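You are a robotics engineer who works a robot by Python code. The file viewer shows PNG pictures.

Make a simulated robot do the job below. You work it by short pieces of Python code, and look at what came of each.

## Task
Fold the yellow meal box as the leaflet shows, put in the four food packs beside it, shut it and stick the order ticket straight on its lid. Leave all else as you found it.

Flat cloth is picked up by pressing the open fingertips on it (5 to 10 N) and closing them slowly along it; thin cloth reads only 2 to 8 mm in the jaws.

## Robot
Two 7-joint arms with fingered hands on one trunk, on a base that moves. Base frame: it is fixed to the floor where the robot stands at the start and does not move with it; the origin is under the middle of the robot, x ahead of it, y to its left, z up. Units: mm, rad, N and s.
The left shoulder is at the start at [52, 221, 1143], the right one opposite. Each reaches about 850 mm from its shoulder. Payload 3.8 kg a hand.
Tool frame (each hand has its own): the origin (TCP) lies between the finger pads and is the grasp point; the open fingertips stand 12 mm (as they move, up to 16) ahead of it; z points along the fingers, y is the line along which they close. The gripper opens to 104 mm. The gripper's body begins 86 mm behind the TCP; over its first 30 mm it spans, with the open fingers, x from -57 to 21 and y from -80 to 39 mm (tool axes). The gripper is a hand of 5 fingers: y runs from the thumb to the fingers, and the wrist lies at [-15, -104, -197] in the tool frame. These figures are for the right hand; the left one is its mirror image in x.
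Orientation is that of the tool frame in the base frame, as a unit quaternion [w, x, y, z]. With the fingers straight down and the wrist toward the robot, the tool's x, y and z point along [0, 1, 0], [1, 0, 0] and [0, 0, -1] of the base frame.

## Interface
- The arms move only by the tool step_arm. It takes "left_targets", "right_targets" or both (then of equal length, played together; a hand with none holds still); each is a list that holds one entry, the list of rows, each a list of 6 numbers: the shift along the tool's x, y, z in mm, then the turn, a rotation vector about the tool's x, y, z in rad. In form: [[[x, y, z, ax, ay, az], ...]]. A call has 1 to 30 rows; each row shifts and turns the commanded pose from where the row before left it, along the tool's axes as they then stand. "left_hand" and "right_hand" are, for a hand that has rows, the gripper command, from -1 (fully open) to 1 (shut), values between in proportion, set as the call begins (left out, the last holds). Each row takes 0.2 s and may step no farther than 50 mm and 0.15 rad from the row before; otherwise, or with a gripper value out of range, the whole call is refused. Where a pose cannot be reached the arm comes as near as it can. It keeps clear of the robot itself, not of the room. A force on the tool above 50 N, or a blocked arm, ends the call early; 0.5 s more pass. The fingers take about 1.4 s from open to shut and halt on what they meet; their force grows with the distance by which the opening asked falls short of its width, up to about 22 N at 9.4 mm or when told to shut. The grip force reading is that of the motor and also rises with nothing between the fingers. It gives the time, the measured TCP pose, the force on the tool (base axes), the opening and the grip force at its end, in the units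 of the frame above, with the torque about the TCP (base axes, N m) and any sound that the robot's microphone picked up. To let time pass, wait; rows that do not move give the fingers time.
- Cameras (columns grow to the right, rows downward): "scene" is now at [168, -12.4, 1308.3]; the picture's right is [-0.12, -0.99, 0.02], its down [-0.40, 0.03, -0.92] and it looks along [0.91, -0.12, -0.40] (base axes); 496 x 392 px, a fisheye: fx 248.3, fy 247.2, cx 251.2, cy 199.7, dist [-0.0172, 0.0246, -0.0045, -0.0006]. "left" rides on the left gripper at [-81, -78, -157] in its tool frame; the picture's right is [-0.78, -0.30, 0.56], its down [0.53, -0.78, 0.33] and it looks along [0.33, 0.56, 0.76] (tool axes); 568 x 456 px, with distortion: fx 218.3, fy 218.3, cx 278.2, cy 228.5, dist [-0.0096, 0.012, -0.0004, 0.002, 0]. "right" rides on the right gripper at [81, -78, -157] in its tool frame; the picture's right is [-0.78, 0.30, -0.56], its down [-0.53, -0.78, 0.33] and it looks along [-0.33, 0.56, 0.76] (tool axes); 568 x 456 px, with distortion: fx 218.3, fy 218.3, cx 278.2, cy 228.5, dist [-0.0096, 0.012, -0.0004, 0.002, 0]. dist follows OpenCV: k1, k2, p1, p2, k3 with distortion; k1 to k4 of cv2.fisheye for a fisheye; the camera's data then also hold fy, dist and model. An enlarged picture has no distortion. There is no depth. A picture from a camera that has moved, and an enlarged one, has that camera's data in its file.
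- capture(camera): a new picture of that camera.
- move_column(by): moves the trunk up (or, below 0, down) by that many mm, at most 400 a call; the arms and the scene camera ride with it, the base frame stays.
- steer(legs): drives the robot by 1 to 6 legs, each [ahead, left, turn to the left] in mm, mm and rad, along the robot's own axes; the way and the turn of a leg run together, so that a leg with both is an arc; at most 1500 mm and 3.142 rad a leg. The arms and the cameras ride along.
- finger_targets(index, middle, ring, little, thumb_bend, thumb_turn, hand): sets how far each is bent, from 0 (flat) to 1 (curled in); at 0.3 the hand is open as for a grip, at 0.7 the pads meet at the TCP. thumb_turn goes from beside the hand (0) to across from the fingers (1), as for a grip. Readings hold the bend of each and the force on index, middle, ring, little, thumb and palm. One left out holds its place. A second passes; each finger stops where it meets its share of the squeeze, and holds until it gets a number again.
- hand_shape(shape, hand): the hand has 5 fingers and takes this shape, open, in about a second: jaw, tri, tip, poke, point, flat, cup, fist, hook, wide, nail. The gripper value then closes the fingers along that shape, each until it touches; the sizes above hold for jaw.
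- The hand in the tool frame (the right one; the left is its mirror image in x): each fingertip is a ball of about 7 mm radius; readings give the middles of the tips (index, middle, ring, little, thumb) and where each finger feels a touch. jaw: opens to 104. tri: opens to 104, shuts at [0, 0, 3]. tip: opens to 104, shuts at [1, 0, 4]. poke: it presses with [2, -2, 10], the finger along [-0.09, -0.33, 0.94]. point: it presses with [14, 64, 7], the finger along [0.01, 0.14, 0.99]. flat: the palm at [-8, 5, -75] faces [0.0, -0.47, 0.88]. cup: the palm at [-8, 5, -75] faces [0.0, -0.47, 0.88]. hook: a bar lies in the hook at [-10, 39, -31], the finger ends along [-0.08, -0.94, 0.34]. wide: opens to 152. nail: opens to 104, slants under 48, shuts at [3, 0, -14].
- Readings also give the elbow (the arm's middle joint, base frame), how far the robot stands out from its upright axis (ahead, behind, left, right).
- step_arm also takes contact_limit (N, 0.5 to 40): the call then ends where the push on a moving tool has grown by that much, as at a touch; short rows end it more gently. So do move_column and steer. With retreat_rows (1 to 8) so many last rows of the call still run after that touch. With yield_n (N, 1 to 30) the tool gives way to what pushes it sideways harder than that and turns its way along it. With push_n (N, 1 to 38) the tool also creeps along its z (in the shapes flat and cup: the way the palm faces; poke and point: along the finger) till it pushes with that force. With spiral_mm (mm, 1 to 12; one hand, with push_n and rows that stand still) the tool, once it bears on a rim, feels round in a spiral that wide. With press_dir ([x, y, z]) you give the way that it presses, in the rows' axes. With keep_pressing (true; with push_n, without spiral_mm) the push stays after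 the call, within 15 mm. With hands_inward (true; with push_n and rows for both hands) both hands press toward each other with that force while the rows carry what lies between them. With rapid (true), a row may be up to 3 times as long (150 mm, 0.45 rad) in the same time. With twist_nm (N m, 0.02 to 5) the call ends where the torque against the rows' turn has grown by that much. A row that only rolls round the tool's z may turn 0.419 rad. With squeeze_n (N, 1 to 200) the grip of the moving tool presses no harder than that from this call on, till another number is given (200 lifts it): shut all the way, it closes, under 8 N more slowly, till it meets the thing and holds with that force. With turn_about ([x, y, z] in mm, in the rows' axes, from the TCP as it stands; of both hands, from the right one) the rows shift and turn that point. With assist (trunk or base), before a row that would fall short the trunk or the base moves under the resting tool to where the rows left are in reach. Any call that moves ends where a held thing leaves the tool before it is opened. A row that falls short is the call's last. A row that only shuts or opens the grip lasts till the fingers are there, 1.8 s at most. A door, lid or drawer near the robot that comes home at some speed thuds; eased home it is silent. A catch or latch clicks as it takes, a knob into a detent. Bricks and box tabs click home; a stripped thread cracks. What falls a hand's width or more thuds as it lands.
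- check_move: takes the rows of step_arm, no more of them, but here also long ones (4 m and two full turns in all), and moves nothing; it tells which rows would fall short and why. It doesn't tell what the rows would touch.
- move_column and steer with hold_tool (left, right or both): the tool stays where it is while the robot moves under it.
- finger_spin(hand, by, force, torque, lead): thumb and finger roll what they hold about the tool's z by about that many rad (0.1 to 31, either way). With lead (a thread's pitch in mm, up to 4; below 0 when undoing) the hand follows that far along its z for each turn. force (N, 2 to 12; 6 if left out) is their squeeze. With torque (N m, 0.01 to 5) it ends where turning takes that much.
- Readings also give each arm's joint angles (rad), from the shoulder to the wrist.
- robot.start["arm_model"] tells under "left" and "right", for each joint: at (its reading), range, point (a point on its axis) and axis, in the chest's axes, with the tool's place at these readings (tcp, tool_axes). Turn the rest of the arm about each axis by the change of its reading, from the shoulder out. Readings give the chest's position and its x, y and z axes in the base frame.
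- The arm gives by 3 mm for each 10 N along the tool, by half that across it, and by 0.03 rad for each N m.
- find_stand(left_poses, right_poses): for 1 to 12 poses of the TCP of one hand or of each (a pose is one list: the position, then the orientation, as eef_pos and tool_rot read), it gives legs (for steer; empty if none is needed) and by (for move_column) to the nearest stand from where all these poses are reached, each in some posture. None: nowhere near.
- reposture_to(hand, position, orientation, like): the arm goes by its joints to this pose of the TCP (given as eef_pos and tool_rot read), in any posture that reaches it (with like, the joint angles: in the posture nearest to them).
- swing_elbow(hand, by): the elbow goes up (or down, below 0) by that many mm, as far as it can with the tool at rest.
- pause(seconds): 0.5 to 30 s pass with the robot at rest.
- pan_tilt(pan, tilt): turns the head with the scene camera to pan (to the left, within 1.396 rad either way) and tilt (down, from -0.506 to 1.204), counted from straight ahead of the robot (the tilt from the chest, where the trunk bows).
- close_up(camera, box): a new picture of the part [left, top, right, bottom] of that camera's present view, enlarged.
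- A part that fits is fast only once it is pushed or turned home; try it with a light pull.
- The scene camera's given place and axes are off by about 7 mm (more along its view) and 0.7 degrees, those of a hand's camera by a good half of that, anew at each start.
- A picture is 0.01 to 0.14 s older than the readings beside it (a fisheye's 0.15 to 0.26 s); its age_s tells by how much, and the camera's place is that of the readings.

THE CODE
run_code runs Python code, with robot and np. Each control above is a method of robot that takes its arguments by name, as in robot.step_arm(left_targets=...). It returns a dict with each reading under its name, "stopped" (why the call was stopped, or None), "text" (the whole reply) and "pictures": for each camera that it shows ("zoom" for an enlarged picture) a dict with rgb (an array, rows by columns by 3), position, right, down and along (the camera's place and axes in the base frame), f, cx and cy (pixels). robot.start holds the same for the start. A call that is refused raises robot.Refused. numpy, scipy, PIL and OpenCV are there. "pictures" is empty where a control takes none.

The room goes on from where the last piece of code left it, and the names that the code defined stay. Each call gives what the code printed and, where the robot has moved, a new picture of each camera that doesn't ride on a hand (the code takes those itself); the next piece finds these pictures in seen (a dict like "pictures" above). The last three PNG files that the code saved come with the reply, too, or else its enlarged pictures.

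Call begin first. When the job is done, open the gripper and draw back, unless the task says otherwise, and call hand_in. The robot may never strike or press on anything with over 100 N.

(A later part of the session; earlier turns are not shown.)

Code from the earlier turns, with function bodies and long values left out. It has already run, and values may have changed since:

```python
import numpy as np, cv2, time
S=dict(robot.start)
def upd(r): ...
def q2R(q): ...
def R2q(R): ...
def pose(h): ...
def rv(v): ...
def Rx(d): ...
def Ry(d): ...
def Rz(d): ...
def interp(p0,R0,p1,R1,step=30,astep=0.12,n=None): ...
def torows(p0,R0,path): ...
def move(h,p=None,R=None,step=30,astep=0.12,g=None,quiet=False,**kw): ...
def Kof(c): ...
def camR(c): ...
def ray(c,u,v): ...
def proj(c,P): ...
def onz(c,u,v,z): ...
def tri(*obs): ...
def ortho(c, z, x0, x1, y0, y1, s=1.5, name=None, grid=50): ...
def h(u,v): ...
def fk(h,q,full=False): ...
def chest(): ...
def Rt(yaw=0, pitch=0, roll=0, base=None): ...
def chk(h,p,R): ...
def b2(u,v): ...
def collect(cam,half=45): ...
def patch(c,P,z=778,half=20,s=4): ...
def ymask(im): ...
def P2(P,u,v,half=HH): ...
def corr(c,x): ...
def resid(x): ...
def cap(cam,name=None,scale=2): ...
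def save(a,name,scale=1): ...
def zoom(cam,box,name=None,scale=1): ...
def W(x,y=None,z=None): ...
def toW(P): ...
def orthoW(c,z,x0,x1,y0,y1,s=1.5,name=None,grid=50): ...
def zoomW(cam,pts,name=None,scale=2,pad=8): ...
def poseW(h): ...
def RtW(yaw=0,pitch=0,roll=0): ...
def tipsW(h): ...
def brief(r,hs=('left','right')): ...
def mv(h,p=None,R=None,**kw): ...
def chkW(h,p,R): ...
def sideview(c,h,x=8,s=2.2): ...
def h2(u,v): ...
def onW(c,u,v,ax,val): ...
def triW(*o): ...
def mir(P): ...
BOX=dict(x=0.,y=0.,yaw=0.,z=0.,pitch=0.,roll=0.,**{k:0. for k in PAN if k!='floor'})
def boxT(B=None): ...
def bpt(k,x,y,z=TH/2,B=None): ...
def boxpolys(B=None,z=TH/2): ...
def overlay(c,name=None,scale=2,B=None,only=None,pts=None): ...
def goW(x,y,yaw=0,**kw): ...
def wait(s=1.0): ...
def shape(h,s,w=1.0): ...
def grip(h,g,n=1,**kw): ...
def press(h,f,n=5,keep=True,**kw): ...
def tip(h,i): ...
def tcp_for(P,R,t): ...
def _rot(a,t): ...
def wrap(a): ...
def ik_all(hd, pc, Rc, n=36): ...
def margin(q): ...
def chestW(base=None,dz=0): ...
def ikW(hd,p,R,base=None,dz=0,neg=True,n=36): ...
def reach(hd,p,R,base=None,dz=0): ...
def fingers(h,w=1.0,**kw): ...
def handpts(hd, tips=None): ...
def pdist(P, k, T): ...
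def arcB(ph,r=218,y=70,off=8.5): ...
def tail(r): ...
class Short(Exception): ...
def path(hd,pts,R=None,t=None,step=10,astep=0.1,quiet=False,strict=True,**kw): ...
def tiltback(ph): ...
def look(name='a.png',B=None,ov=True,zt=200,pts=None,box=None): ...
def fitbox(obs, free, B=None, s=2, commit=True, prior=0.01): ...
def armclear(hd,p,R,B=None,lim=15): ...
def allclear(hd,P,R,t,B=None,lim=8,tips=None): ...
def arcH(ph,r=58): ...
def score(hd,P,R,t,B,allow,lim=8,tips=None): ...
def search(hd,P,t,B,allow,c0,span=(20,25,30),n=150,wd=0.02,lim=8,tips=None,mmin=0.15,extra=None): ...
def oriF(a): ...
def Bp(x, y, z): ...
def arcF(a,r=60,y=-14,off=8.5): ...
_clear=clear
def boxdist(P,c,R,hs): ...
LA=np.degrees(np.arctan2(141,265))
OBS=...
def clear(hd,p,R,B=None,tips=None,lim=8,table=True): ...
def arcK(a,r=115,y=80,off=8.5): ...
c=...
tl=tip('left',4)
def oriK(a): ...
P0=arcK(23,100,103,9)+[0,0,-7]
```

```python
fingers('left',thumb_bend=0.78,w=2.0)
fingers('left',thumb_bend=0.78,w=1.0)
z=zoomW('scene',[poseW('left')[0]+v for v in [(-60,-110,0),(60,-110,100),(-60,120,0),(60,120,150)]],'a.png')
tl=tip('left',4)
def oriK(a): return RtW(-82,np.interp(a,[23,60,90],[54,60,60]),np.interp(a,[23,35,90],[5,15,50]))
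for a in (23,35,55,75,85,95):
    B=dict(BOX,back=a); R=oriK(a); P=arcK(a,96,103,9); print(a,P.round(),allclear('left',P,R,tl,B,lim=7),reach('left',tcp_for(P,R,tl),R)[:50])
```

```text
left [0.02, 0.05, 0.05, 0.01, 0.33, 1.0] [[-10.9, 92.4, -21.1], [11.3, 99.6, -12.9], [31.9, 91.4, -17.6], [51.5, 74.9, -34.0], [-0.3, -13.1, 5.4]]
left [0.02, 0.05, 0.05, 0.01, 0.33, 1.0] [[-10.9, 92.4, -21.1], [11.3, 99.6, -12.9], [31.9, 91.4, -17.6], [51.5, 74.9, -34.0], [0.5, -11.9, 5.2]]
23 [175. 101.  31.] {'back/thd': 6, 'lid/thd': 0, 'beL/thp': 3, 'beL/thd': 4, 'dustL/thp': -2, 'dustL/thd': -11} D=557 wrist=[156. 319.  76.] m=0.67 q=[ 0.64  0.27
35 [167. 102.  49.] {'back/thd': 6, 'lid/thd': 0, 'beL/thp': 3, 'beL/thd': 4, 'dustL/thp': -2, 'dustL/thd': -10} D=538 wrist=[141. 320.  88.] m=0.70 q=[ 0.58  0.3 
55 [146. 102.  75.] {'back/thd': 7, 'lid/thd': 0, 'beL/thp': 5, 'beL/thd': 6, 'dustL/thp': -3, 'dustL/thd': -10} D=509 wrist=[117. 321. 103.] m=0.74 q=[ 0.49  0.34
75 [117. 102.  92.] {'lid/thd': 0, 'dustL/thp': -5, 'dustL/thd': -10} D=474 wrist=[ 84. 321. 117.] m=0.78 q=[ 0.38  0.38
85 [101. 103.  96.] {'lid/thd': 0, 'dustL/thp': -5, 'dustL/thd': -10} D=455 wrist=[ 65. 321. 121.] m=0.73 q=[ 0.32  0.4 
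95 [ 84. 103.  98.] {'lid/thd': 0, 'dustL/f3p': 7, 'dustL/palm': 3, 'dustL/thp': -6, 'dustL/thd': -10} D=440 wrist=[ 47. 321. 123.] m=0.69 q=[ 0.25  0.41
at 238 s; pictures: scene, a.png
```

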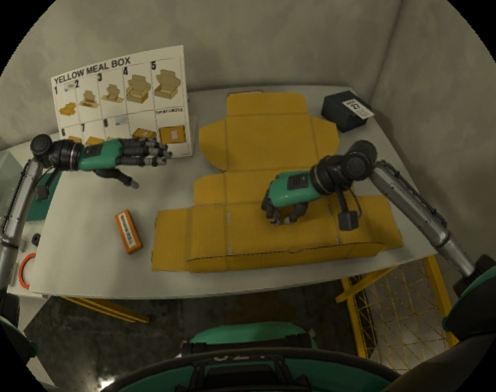

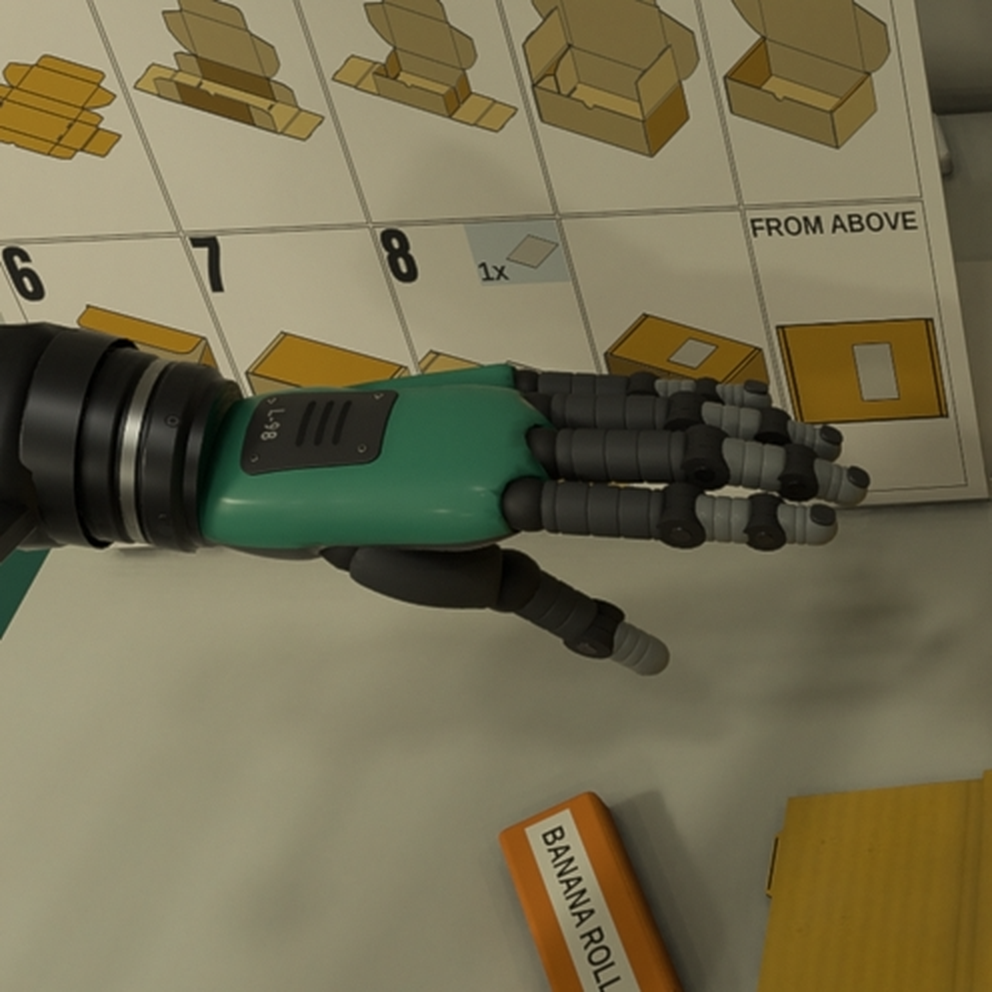

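```python
r=press('right',14,n=6)
def oriK(a): return RtW(-82,np.interp(a,[23,60,90],[56,63,63]),np.interp(a,[23,35,90],[3,15,50]))
P0=arcK(23,96,103,20); print(P0)
for dy in (100,75,50,25,0): print(dy,allclear('left',P0+[-dy*.14,dy,0],oriK(23),tl,lim=7))
r=path('left',[(P0+[-20,110,70],oriK(23))],t=tl,step=20)
r=path('left',[(P0+[-12,85,6],oriK(23))],t=tl,step=10)
z=look('a.png',box=[[50,60,0],[50,330,0],[250,60,100],[250,330,100]]); cL=cap('left'); overlay(cL,'b.png')
```

```text
t=239.9 stopped=None ['left_mean force: [-0.11, 0.2, 0.1]', 'right_mean force: [0.51, -1.32, 12.8]', 'right_still pressing with: 14', 'right_touch: [[9.8, 11.1, 11.7], -, -, -, [3.0, -16.1, 12.6]]']
 right pW=[21.2  1.  15.9] z=[ 0. -0. -1.] y=[ 0.26  0.96 -0.  ] F=[ 1.1 -0.8 13.5] w=5.7 ff=[4.2, 0.0, 0.0, 0.0, 9.7, 0.0]
[179.779 101.343  20.6  ]
100 {'banana/cam': -5}
75 {'banana/cam': -5}
50 {'banana/cam': 6}
25 {'beL/thp': 3, 'beL/thd': 4, 'dustL/thd': 7}
0 {'beL/thp': 3, 'beL/thd': 5, 'dustL/thp': 2, 'dustL/thd': 2}
t=241.9 stopped=None ['right_still pressing with: 14', 'right_touch: [[10.4, 11.3, 12.3], -, -, -, [2.7, -14.9, 11.4]]']
 left pW=[158.3 209.1 104.5] z=[ 0.15 -0.82 -0.56] y=[ 0.04 -0.56  0.83] F=[ 0.4 -0.1  0.1] w=94.6 ff=[0.0, 0.0, 0.0, 0.0, 0.0, 0.0]
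  pt [159.  211.6  91.8] q [0.543, 0.424, -0.202, 1.307, 2.075, -1.358, -1.553]
t=244.0 stopped=None ['right_still pressing with: 14', 'right_touch: [[9.7, 12.1, 11.3], -, -, -, [4.2, -15.5, 12.3]]']
 left pW=[166.3 182.5  39.6] z=[ 0.14 -0.82 -0.56] y=[ 0.03 -0.56  0.83] F=[-1.2  0.   0.4] w=94.6 ff=[0.1, 0.0, 0.0, 0.0, 0.0, 0.1]
  pt [167.1 185.   26.9] q [0.595, 0.316, -0.244, 1.054, 2.033, -1.4, -1.744]
at 244 s; pictures: scene, a.png, b.png
```

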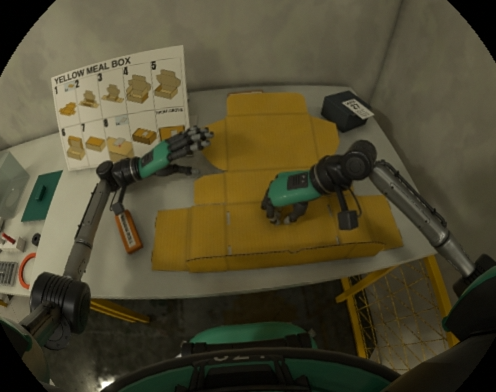

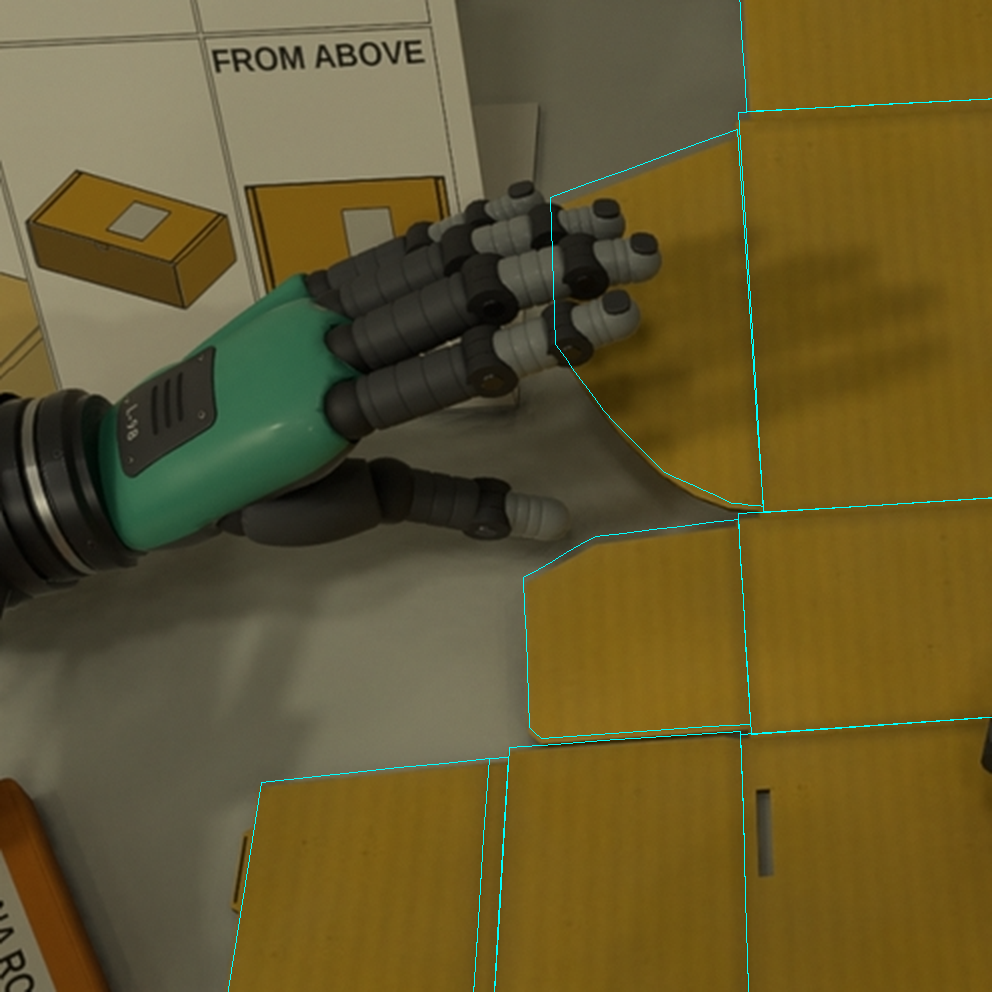

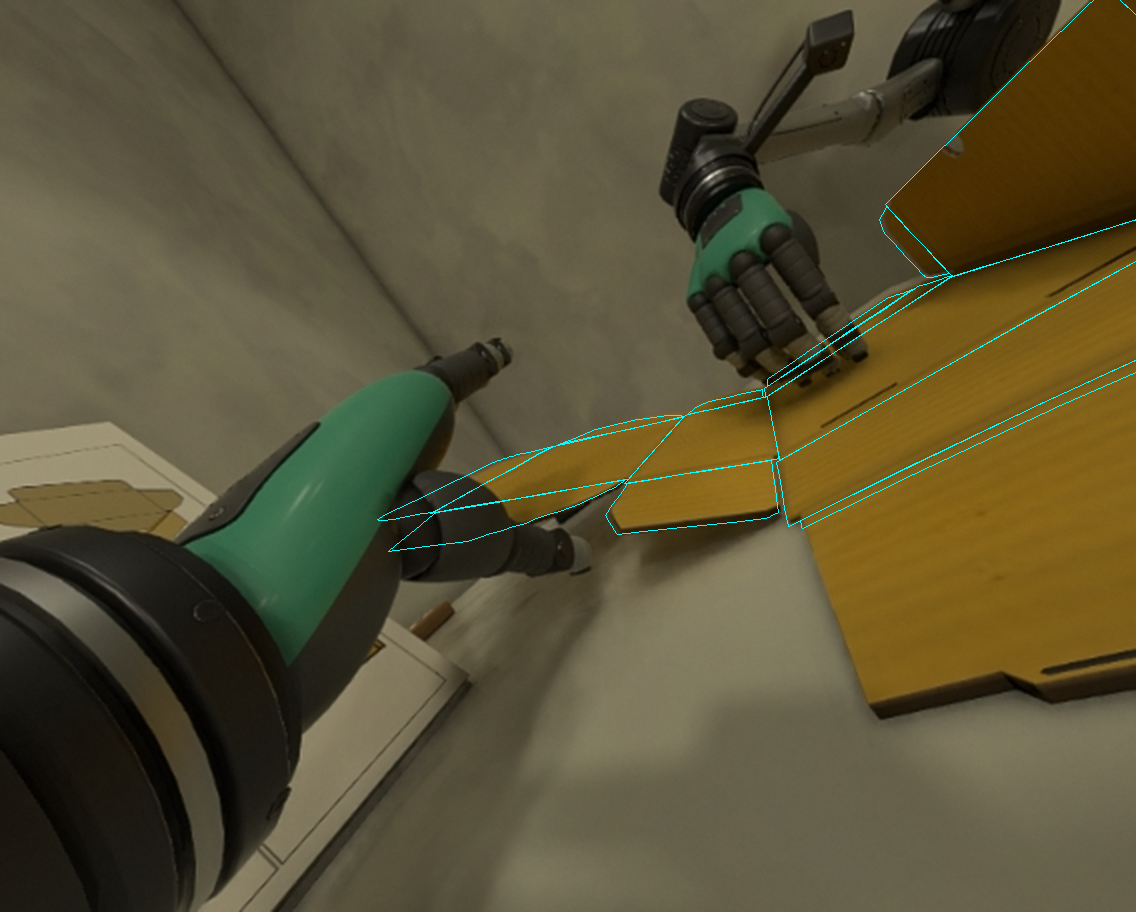

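```python
r=path('left',[P0+[-5,45,1],P0],oriK(23),tl,step=8,contact_limit=4)
if not r['stopped']:
    r=path('left',[(arcK(a,98,101,16),oriK(a)) for a in range(27,58,5)],t=tl,step=8); brief(r,('right',))
z=look('a.png',B=dict(BOX,back=55),zt=250); cL=cap('left'); overlay(cL,'b.png',B=dict(BOX,back=55))
```

```text
t=247.9 stopped=None ['left_touch: [-, -, -, -, [6.1, -10.1, -47.1]]', 'right_still pressing with: 14', 'right_touch: [-, -, -, -, [3.1, -15.1, 12.9]]']
 left pW=[180.2 101.6  32.6] z=[ 0.14 -0.82 -0.56] y=[ 0.04 -0.56  0.83] F=[-0.1  3.4 -1. ] w=98.8 ff=[0.0, 0.1, 0.0, 0.0, 3.0, 0.0]
  pt [181.1 104.1  19.9] q [0.646, 0.182, -0.328, 0.997, 1.981, -1.271, -1.772]
t=251.1 stopped=None ['left_touch: [-, -, -, -, [-3.3, -13.8, -38.6]]', 'right_still pressing with: 14', 'right_touch: [[9.6, 12.5, 12.5], -, -, -, [3.9, -15.4, 11.6]]']
 left pW=[145.   95.6  85.3] z=[ 0.36 -0.84 -0.4 ] y=[-0.36 -0.52  0.77] F=[ 2.6  2.1 -2.1] w=101.9 ff=[0.0, 0.1, 0.1, 0.0, 5.2, 1.3]
  pt [151.6  97.5  74.3] q [0.48, 0.22, -0.276, 1.342, 2.0, -1.288, -2.087]
t=251.1 stopped=None ['left_touch: [-, -, -, -, [-3.3, -13.8, -38.6]]', 'right_still pressing with: 14', 'right_touch: [[9.6, 12.5, 12.5], -, -, -, [3.9, -15.4, 11.6]]']
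 right pW=[21.8  0.6 15.6] z=[ 0. -0. -1.] y=[ 0.26  0.96 -0.  ] F=[ 0.2 -1.5 14.3] w=8.5 ff=[1.7, 0.0, 0.0, 0.0, 12.5, 0.0]
at 251 s; pictures: scene, a.png, b.png
```

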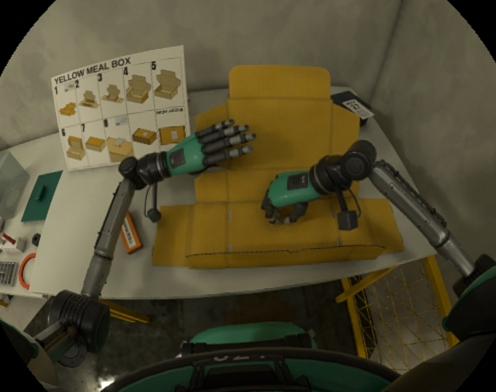

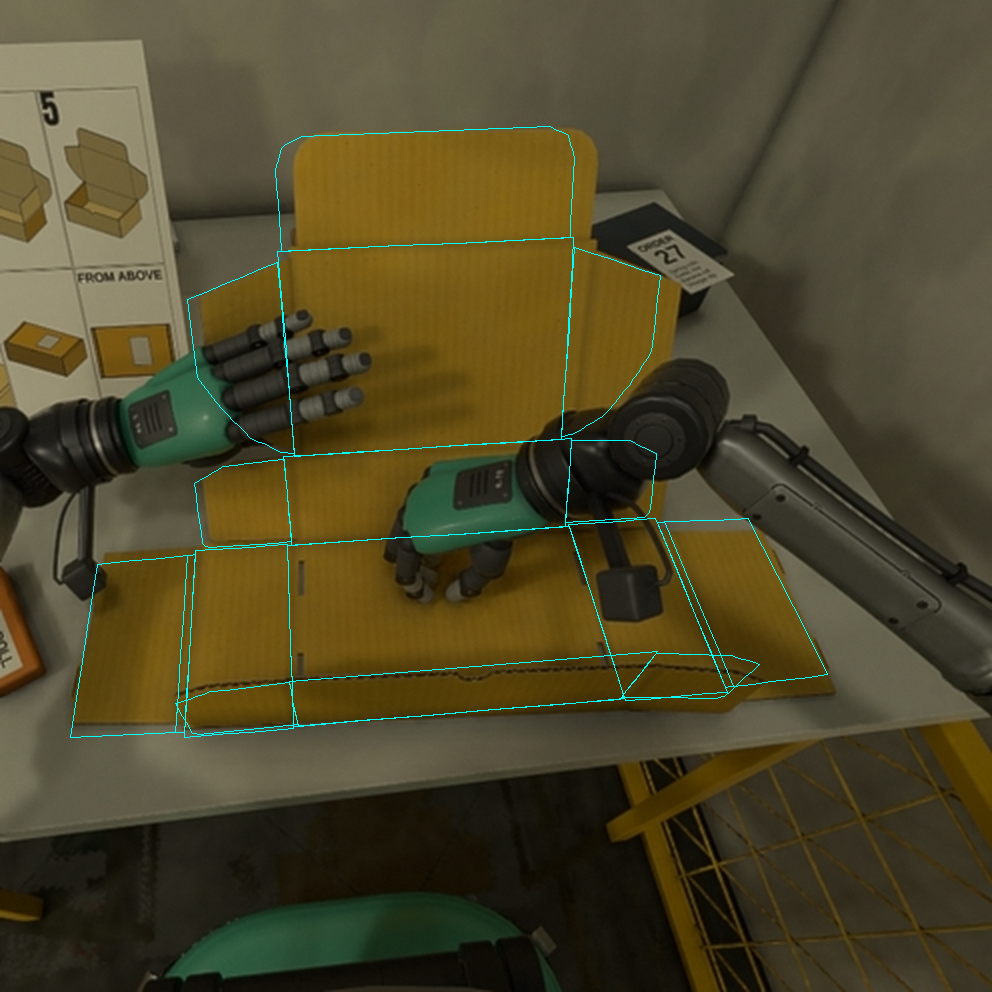

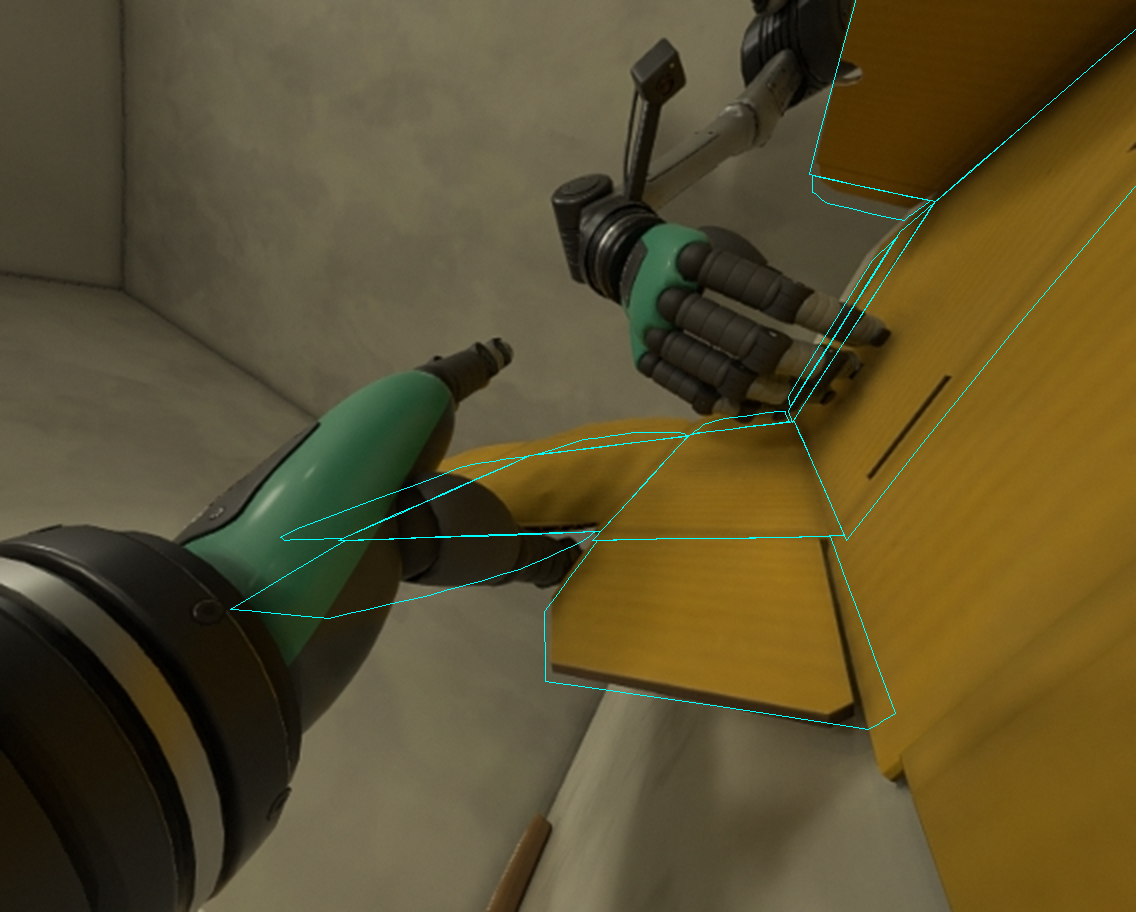

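```python
B=fitbox([(z,'floor',42,116.6,301,578,3),(z,'inL',-73,284,76,724),(z,'inL',73,284,104,552,3),(z,'inR',-73,-284,835,693),
 (z,'front',-156,11,458,672),(z,'front',-156,-11,487,671),(z,'feL',-138,195,180,692),(z,'feR',-138,-195,762,680),
 (z,'lid',311,111,292,241),(z,'lid',311,-111,596,238),(z,'beL',139,195,203,478),(z,'dustR',281,-181,683,282),(z,'dustL',281,181,199,297),(cL,'beL',139,195,553,665),(cL,'beL',86,195,832,718),(cL,'floor',42,116.6,910,427,3)],['x','y','yaw','front','feL','feR','back','lid','dustL'],B=dict(BOX,back=55),commit=False)
overlay(z,'a.png',B=B)
```

```text
{'x': 1.7, 'y': -1.1, 'yaw': -3.3, 'front': 91.9, 'feL': 0.9, 'feR': -4.8, 'back': 57.6, 'lid': -0.7, 'dustL': 17.7} res [0.8 3.1 1.2 0.7 0.2 3.4 2.9 1.4 4.9 2.2 0.3 0.6 0.4 1.3 0.9 0.4]
at 251 s; pictures: a.png
```

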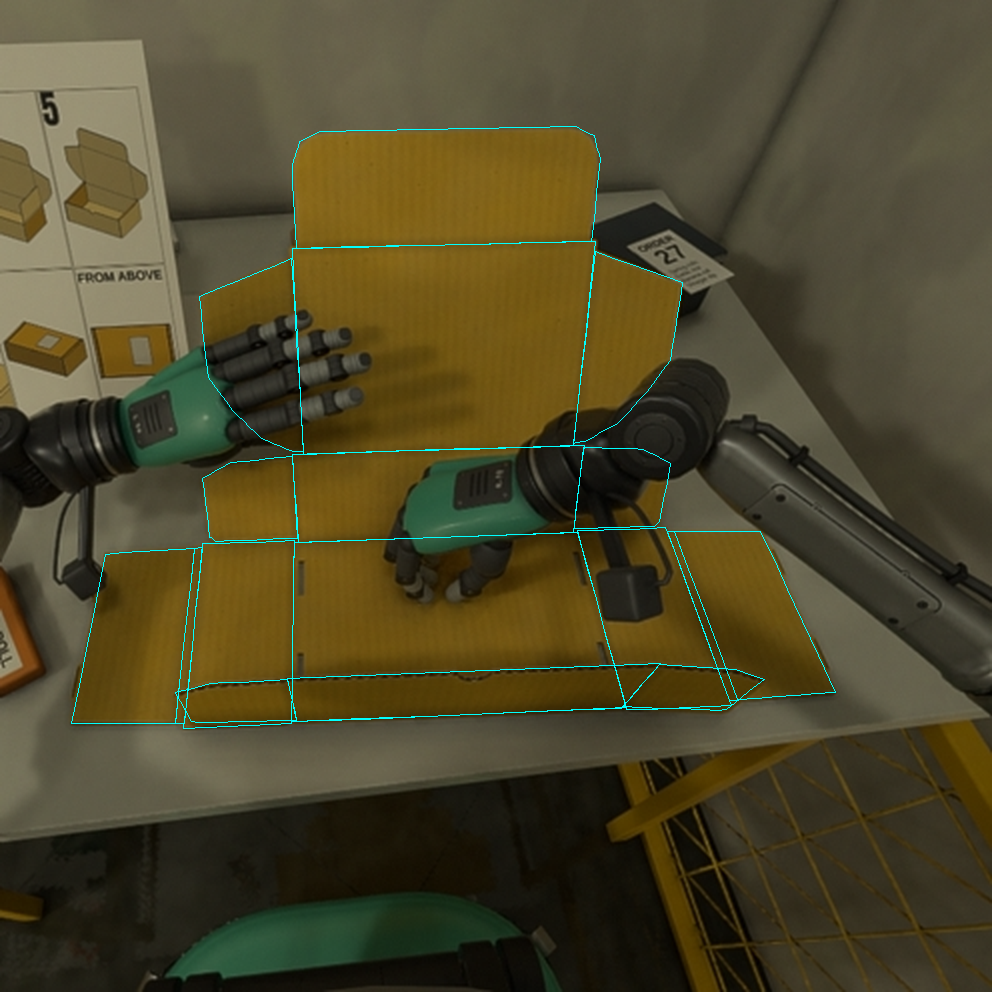

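```python
BOX.update(B); BOX.update(dustL=0,lid=0)
def oriK(a): return Rz(BOX['yaw'])@RtW(-82,np.interp(a,[23,60,90],[56,63,66]),np.interp(a,[23,35,90,105],[3,15,50,54]))
r=path('left',[(arcK(a,98,106,16),oriK(a)) for a in range(62,79,4)],t=tl,step=8); brief(r,('right',))
p,R=poseW('right')
r=path('right',[(-22,20,p[2])],R,step=5,push_n=12,keep_pressing=True)
for a in (85,95,102):
    B=dict(BOX,back=a,dustL=15); R=oriK(a); P=arcK(a,98,106,16); print(a,allclear('left',P,R,tl,B,lim=7),{k:v for k,v in clear('right',*poseW('right'),B).items() if 'floor' not in k and 'table' not in k})
z=look('a.png',B=dict(BOX,back=78),zt=250)
```

```text
t=252.8 stopped=None ['left_touch: [-, -, -, -, [-7.1, -15.3, -32.5]]', 'right_still pressing with: 14', 'right_touch: [[9.1, 12.1, 12.2], -, -, -, [5.4, -14.7, 11.7]]']
 left pW=[111.4  97.9 102.4] z=[ 0.36 -0.88 -0.31] y=[-0.57 -0.47  0.67] F=[ 4.2  3.3 -5.4] w=105.8 ff=[0.0, 0.1, 0.1, 0.0, 8.7, 2.9]
  pt [120.4  99.   93.1] q [0.436, 0.237, -0.264, 1.442, 2.007, -1.393, -2.244]
t=252.8 stopped=None ['left_touch: [-, -, -, -, [-7.1, -15.3, -32.5]]', 'right_still pressing with: 14', 'right_touch: [[9.1, 12.1, 12.2], -, -, -, [5.4, -14.7, 11.7]]']
 right pW=[20.7  2.1 15.5] z=[-0. -0. -1.] y=[ 0.26  0.96 -0.  ] F=[-2.8 -1.9 14.7] w=8.5 ff=[3.4, 0.1, 0.0, 0.0, 11.0, 0.0]
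t=254.8 stopped=stopped in row 8 (left hand): the held thing left the tool; the commanded pose is now the measured one ['left_touch: [-, -, -, -, [-4.0, -12.5, -46.9]]', 'right_touch: [[8.3, 11.7, 12.4], -, -, -, -]', 'stopped in row 8 (left hand): the held thing left the tool; the commanded pose is now the measured one']
 right pW=[-6.7 11.7 19. ] z=[-0. -0. -1.] y=[ 0.26  0.96 -0.  ] F=[-0.9 -1.7  2.8] w=6.8 ff=[2.6, 0.1, 0.1, 0.0, 0.1, 0.0]
  pt [-6.7 11.7 19. ] q [0.34, 0.805, -0.559, 2.196, 1.1, -1.227, -0.492]
Traceback (most recent call last):
  File "code57", line 6, in <module>
    r=path('right',[(-22,20,p[2])],R,step=5,push_n=12,keep_pressing=True)
  File "code31", line 27, in path
    if r['stopped'] and 'contact_limit' not in kw: raise Short(r['stopped'])
                                                   ^^^^^^^^^^^^^^^^^^^^^^^^^
Short: stopped in row 8 (left hand): the held thing left the tool; the commanded pose is now the measured one
at 255 s; pictures: scene
```

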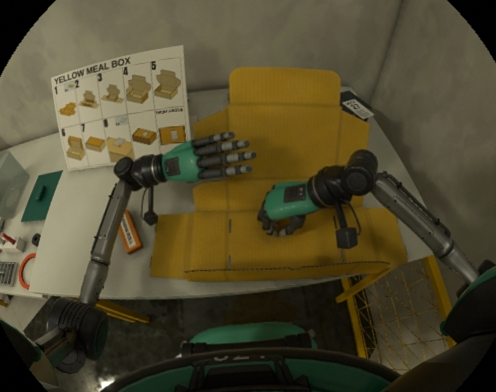

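```python
brief(S); print(tipsW('left')[4])
z=look('a.png',B=dict(BOX,back=70),zt=250); cL=cap('left'); overlay(cL,'b.png',B=dict(BOX,back=70))
```

```text
t=254.8 stopped=stopped in row 8 (left hand): the held thing left the tool; the commanded pose is now the measured one ['left_touch: [-, -, -, -, [-4.0, -12.5, -46.9]]', 'right_touch: [[8.3, 11.7, 12.4], -, -, -, -]', 'stopped in row 8 (left hand): the held thing left the tool; the commanded pose is now the measured one']
 left pW=[112.6  97.1 102.5] z=[ 0.35 -0.88 -0.31] y=[-0.57 -0.47  0.68] F=[ 1.4  1.4 -1. ] w=100.3 ff=[0.0, 0.0, 0.1, 0.0, 2.3, 0.0]
 right pW=[-6.7 11.7 19. ] z=[-0. -0. -1.] y=[ 0.26  0.96 -0.  ] F=[-0.9 -1.7  2.8] w=6.8 ff=[2.6, 0.1, 0.1, 0.0, 0.1, 0.0]
[116.924  99.476  80.247]
at 255 s; pictures: a.png, b.png
```

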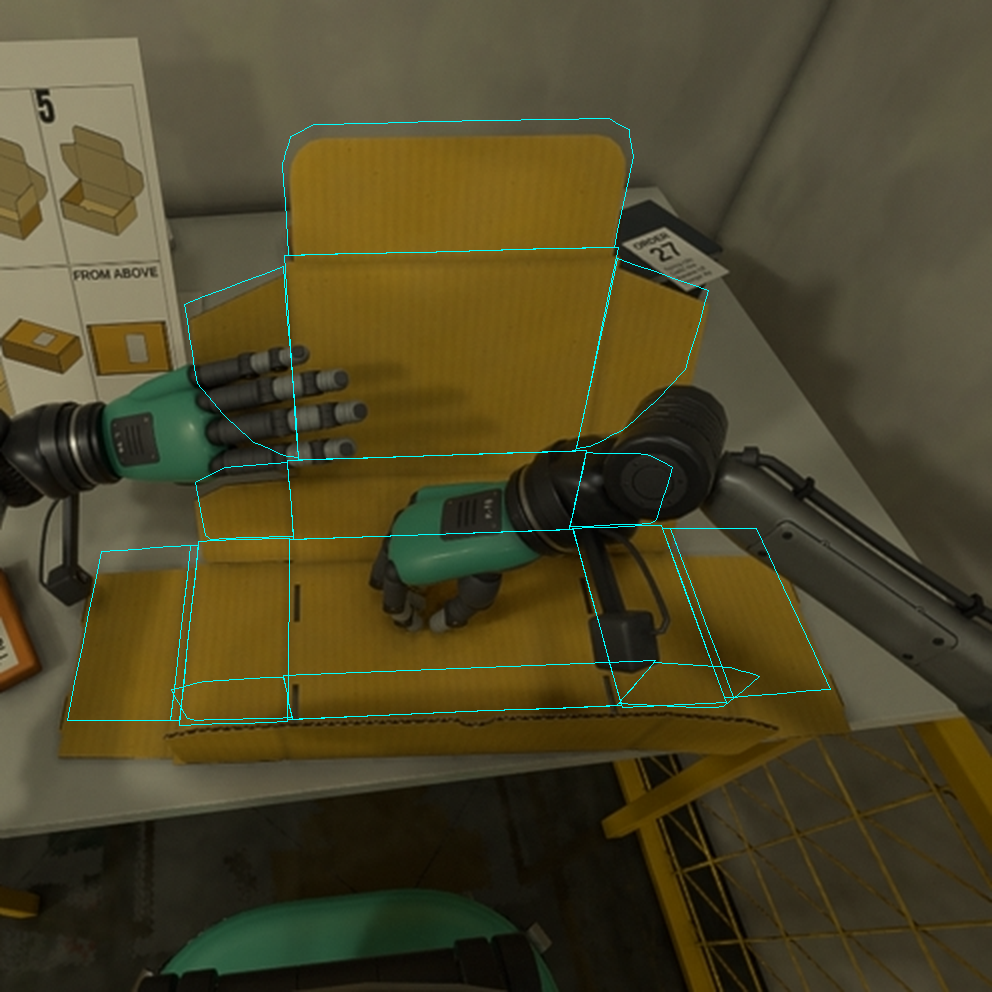

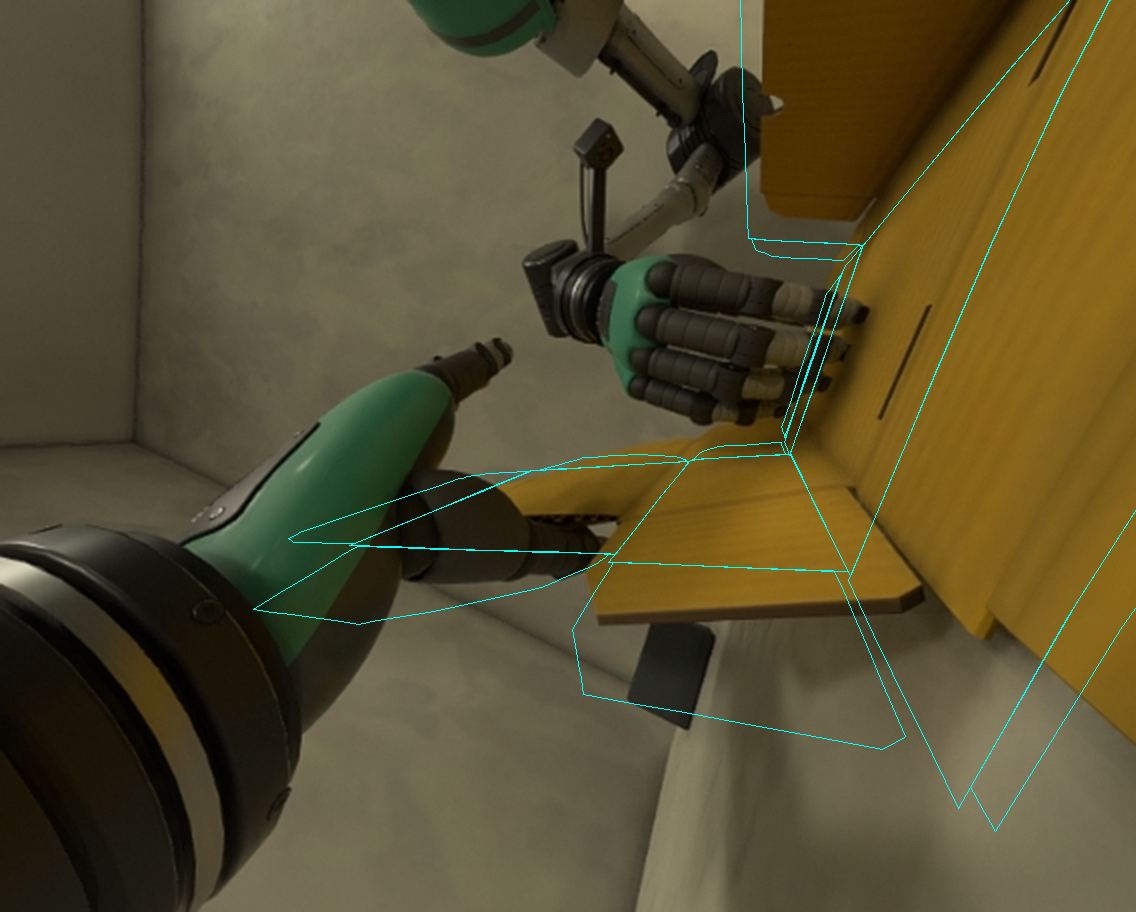

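```python
r=press('right',14,n=8)
z=look('a.png',ov=False,zt=250); cL=cap('left','b.png')
```

```text
t=256.9 stopped=None ['left_mean force: [1.64, 1.21, -1.08]', 'left_touch: [-, -, -, -, [-3.1, -11.4, -49.2]]', 'right_mean force: [-0.76, -1.15, 11.48]', 'right_still pressing with: 14', 'right_touch: [[10.7, 13.8, 12.1], -, -, -, [3.1, -14.9, 12.5]]']
 right pW=[-5.3 12.1 15.2] z=[ 0. -0. -1.] y=[0.27 0.96 0.  ] F=[-1.4 -2.6 14.3] w=10.2 ff=[1.7, 0.0, 0.0, 0.0, 12.0, 0.1]
at 257 s; pictures: scene, a.png, b.png
```

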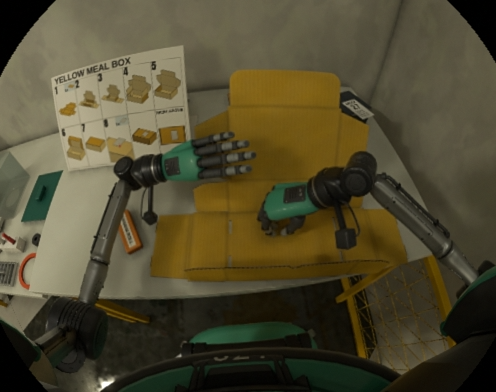

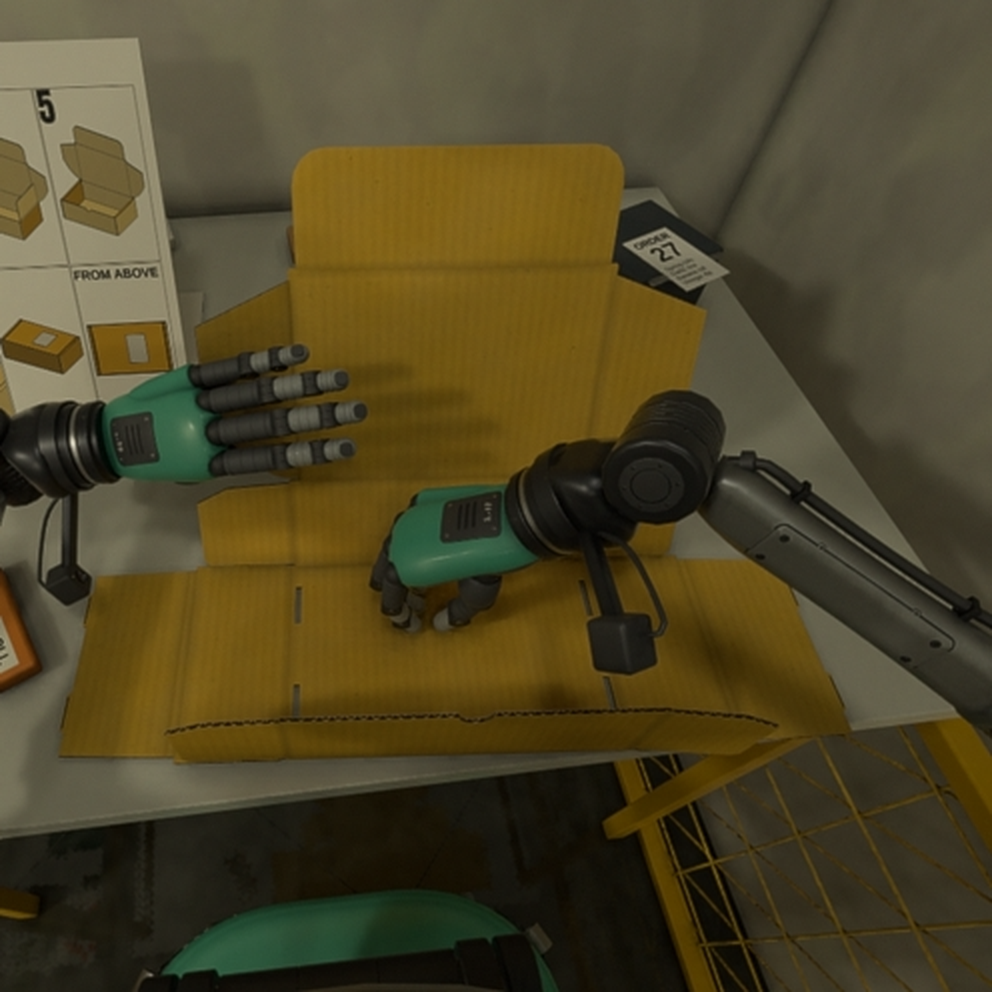

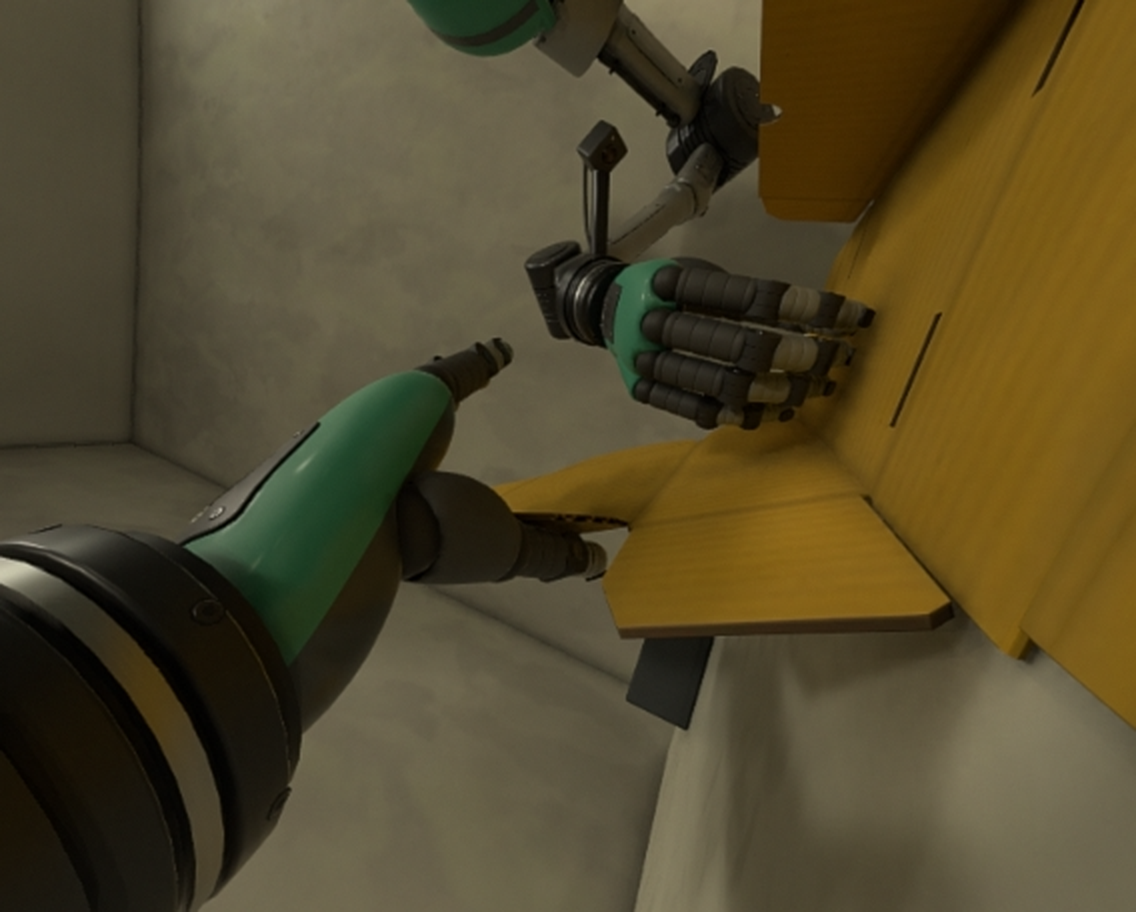

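```python
B=fitbox([(z,'floor',42,116.6,298,605,3),(z,'floor',42,-116.6,586,597,3),(z,'inL',-73,284,59,755),(z,'inL',73,284,94,576,3),(z,'inR',-73,-284,848,733),
 (z,'front',-156,11,459,717),(z,'front',-156,-11,487,717),(z,'feL',-138,195,166,733),(z,'feR',-138,-195,778,725),
 (z,'lid',311,111,288,268),(z,'lid',311,-111,619,264),(z,'beL',139,195,198,503),(z,'dustR',281,-181,705,308),(z,'dustL',281,181,195,326),(cL,'beL',139,195,622,634),(cL,'beL',86,195,928,624),(cL,'floor',42,116.6,916,370,3)],['x','y','yaw','front','feL','feR','back','lid','dustL'],B=dict(BOX,back=65,x=-22))
def arcK(a,r=115,y=80,off=8.5):
    a=np.radians(a); return Bp(78.5+r*np.cos(a)+off*np.sin(a),y,1.5+r*np.sin(a)-off*np.cos(a))
p,R=poseW('left'); P=p+R@tl; print(P,arcK(BOX['back'],98,106,16))
r=path('left',[(arcK(55,98,112,18),oriK(60)),(arcK(45,98,118,20),oriK(50))],t=tl,step=8,contact_limit=10)
r=path('left',[(arcK(45,98,118,20)+[-8,70,3],oriK(50))],t=tl,step=10,contact_limit=10)
z=look('a.png',B=dict(BOX,back=50,dustL=0),zt=250); cL=cap('left'); overlay(cL,'b.png',B=dict(BOX,back=50,dustL=0))
```

```text
{'x': -26.9, 'y': 0.7, 'yaw': -4.1, 'front': 89.9, 'feL': 0.5, 'feR': -4.0, 'back': 61.4, 'lid': 0.1, 'dustL': 27.2} res [0.9 0.9 0.1 2.5 0.9 0.4 4.4 0.9 0.4 2.1 2.6 0.8 1.1 0.2 0.4 2.1 1.1]
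[121.05   98.563  93.375] [119.781  96.458  79.883]
t=258.1 stopped=stopped in row 3 (left hand): the held thing left the tool; the commanded pose is now the measured one ['left_touch: [-, -, -, -, [-7.6, -13.7, -33.6]]', 'right_still pressing with: 14', 'right_touch: [[8.3, 12.9, 11.7], -, -, -, [3.5, -14.6, 11.8]]', 'stopped in row 3 (left hand): the held thing left the tool; the commanded pose is now the measured one']
 left pW=[116.1  98.7  94.9] z=[ 0.33 -0.88 -0.35] y=[-0.51 -0.48  0.71] F=[ 1.4  0.2 -1.2] w=100.6 ff=[0.0, 0.1, 0.0, 0.0, 2.0, 0.0]
  pt [124.4  99.8  84.9] q [0.45, 0.234, -0.269, 1.401, 2.011, -1.391, -2.185]
t=261.8 stopped=None ['right_still pressing with: 14', 'right_touch: [[10.1, 10.9, 12.1], -, -, -, [2.7, -14.4, 12.2]]']
 left pW=[129.  175.1  73.1] z=[ 0.26 -0.86 -0.44] y=[-0.33 -0.51  0.8 ] F=[-1.   0.  -0.3] w=101.6 ff=[0.1, 0.0, 0.1, 0.1, 0.0, 0.0]
  pt [134.7 176.7  61.6] q [0.478, 0.332, -0.195, 1.276, 2.073, -1.482, -2.025]
at 262 s; pictures: scene, a.png, b.png
```

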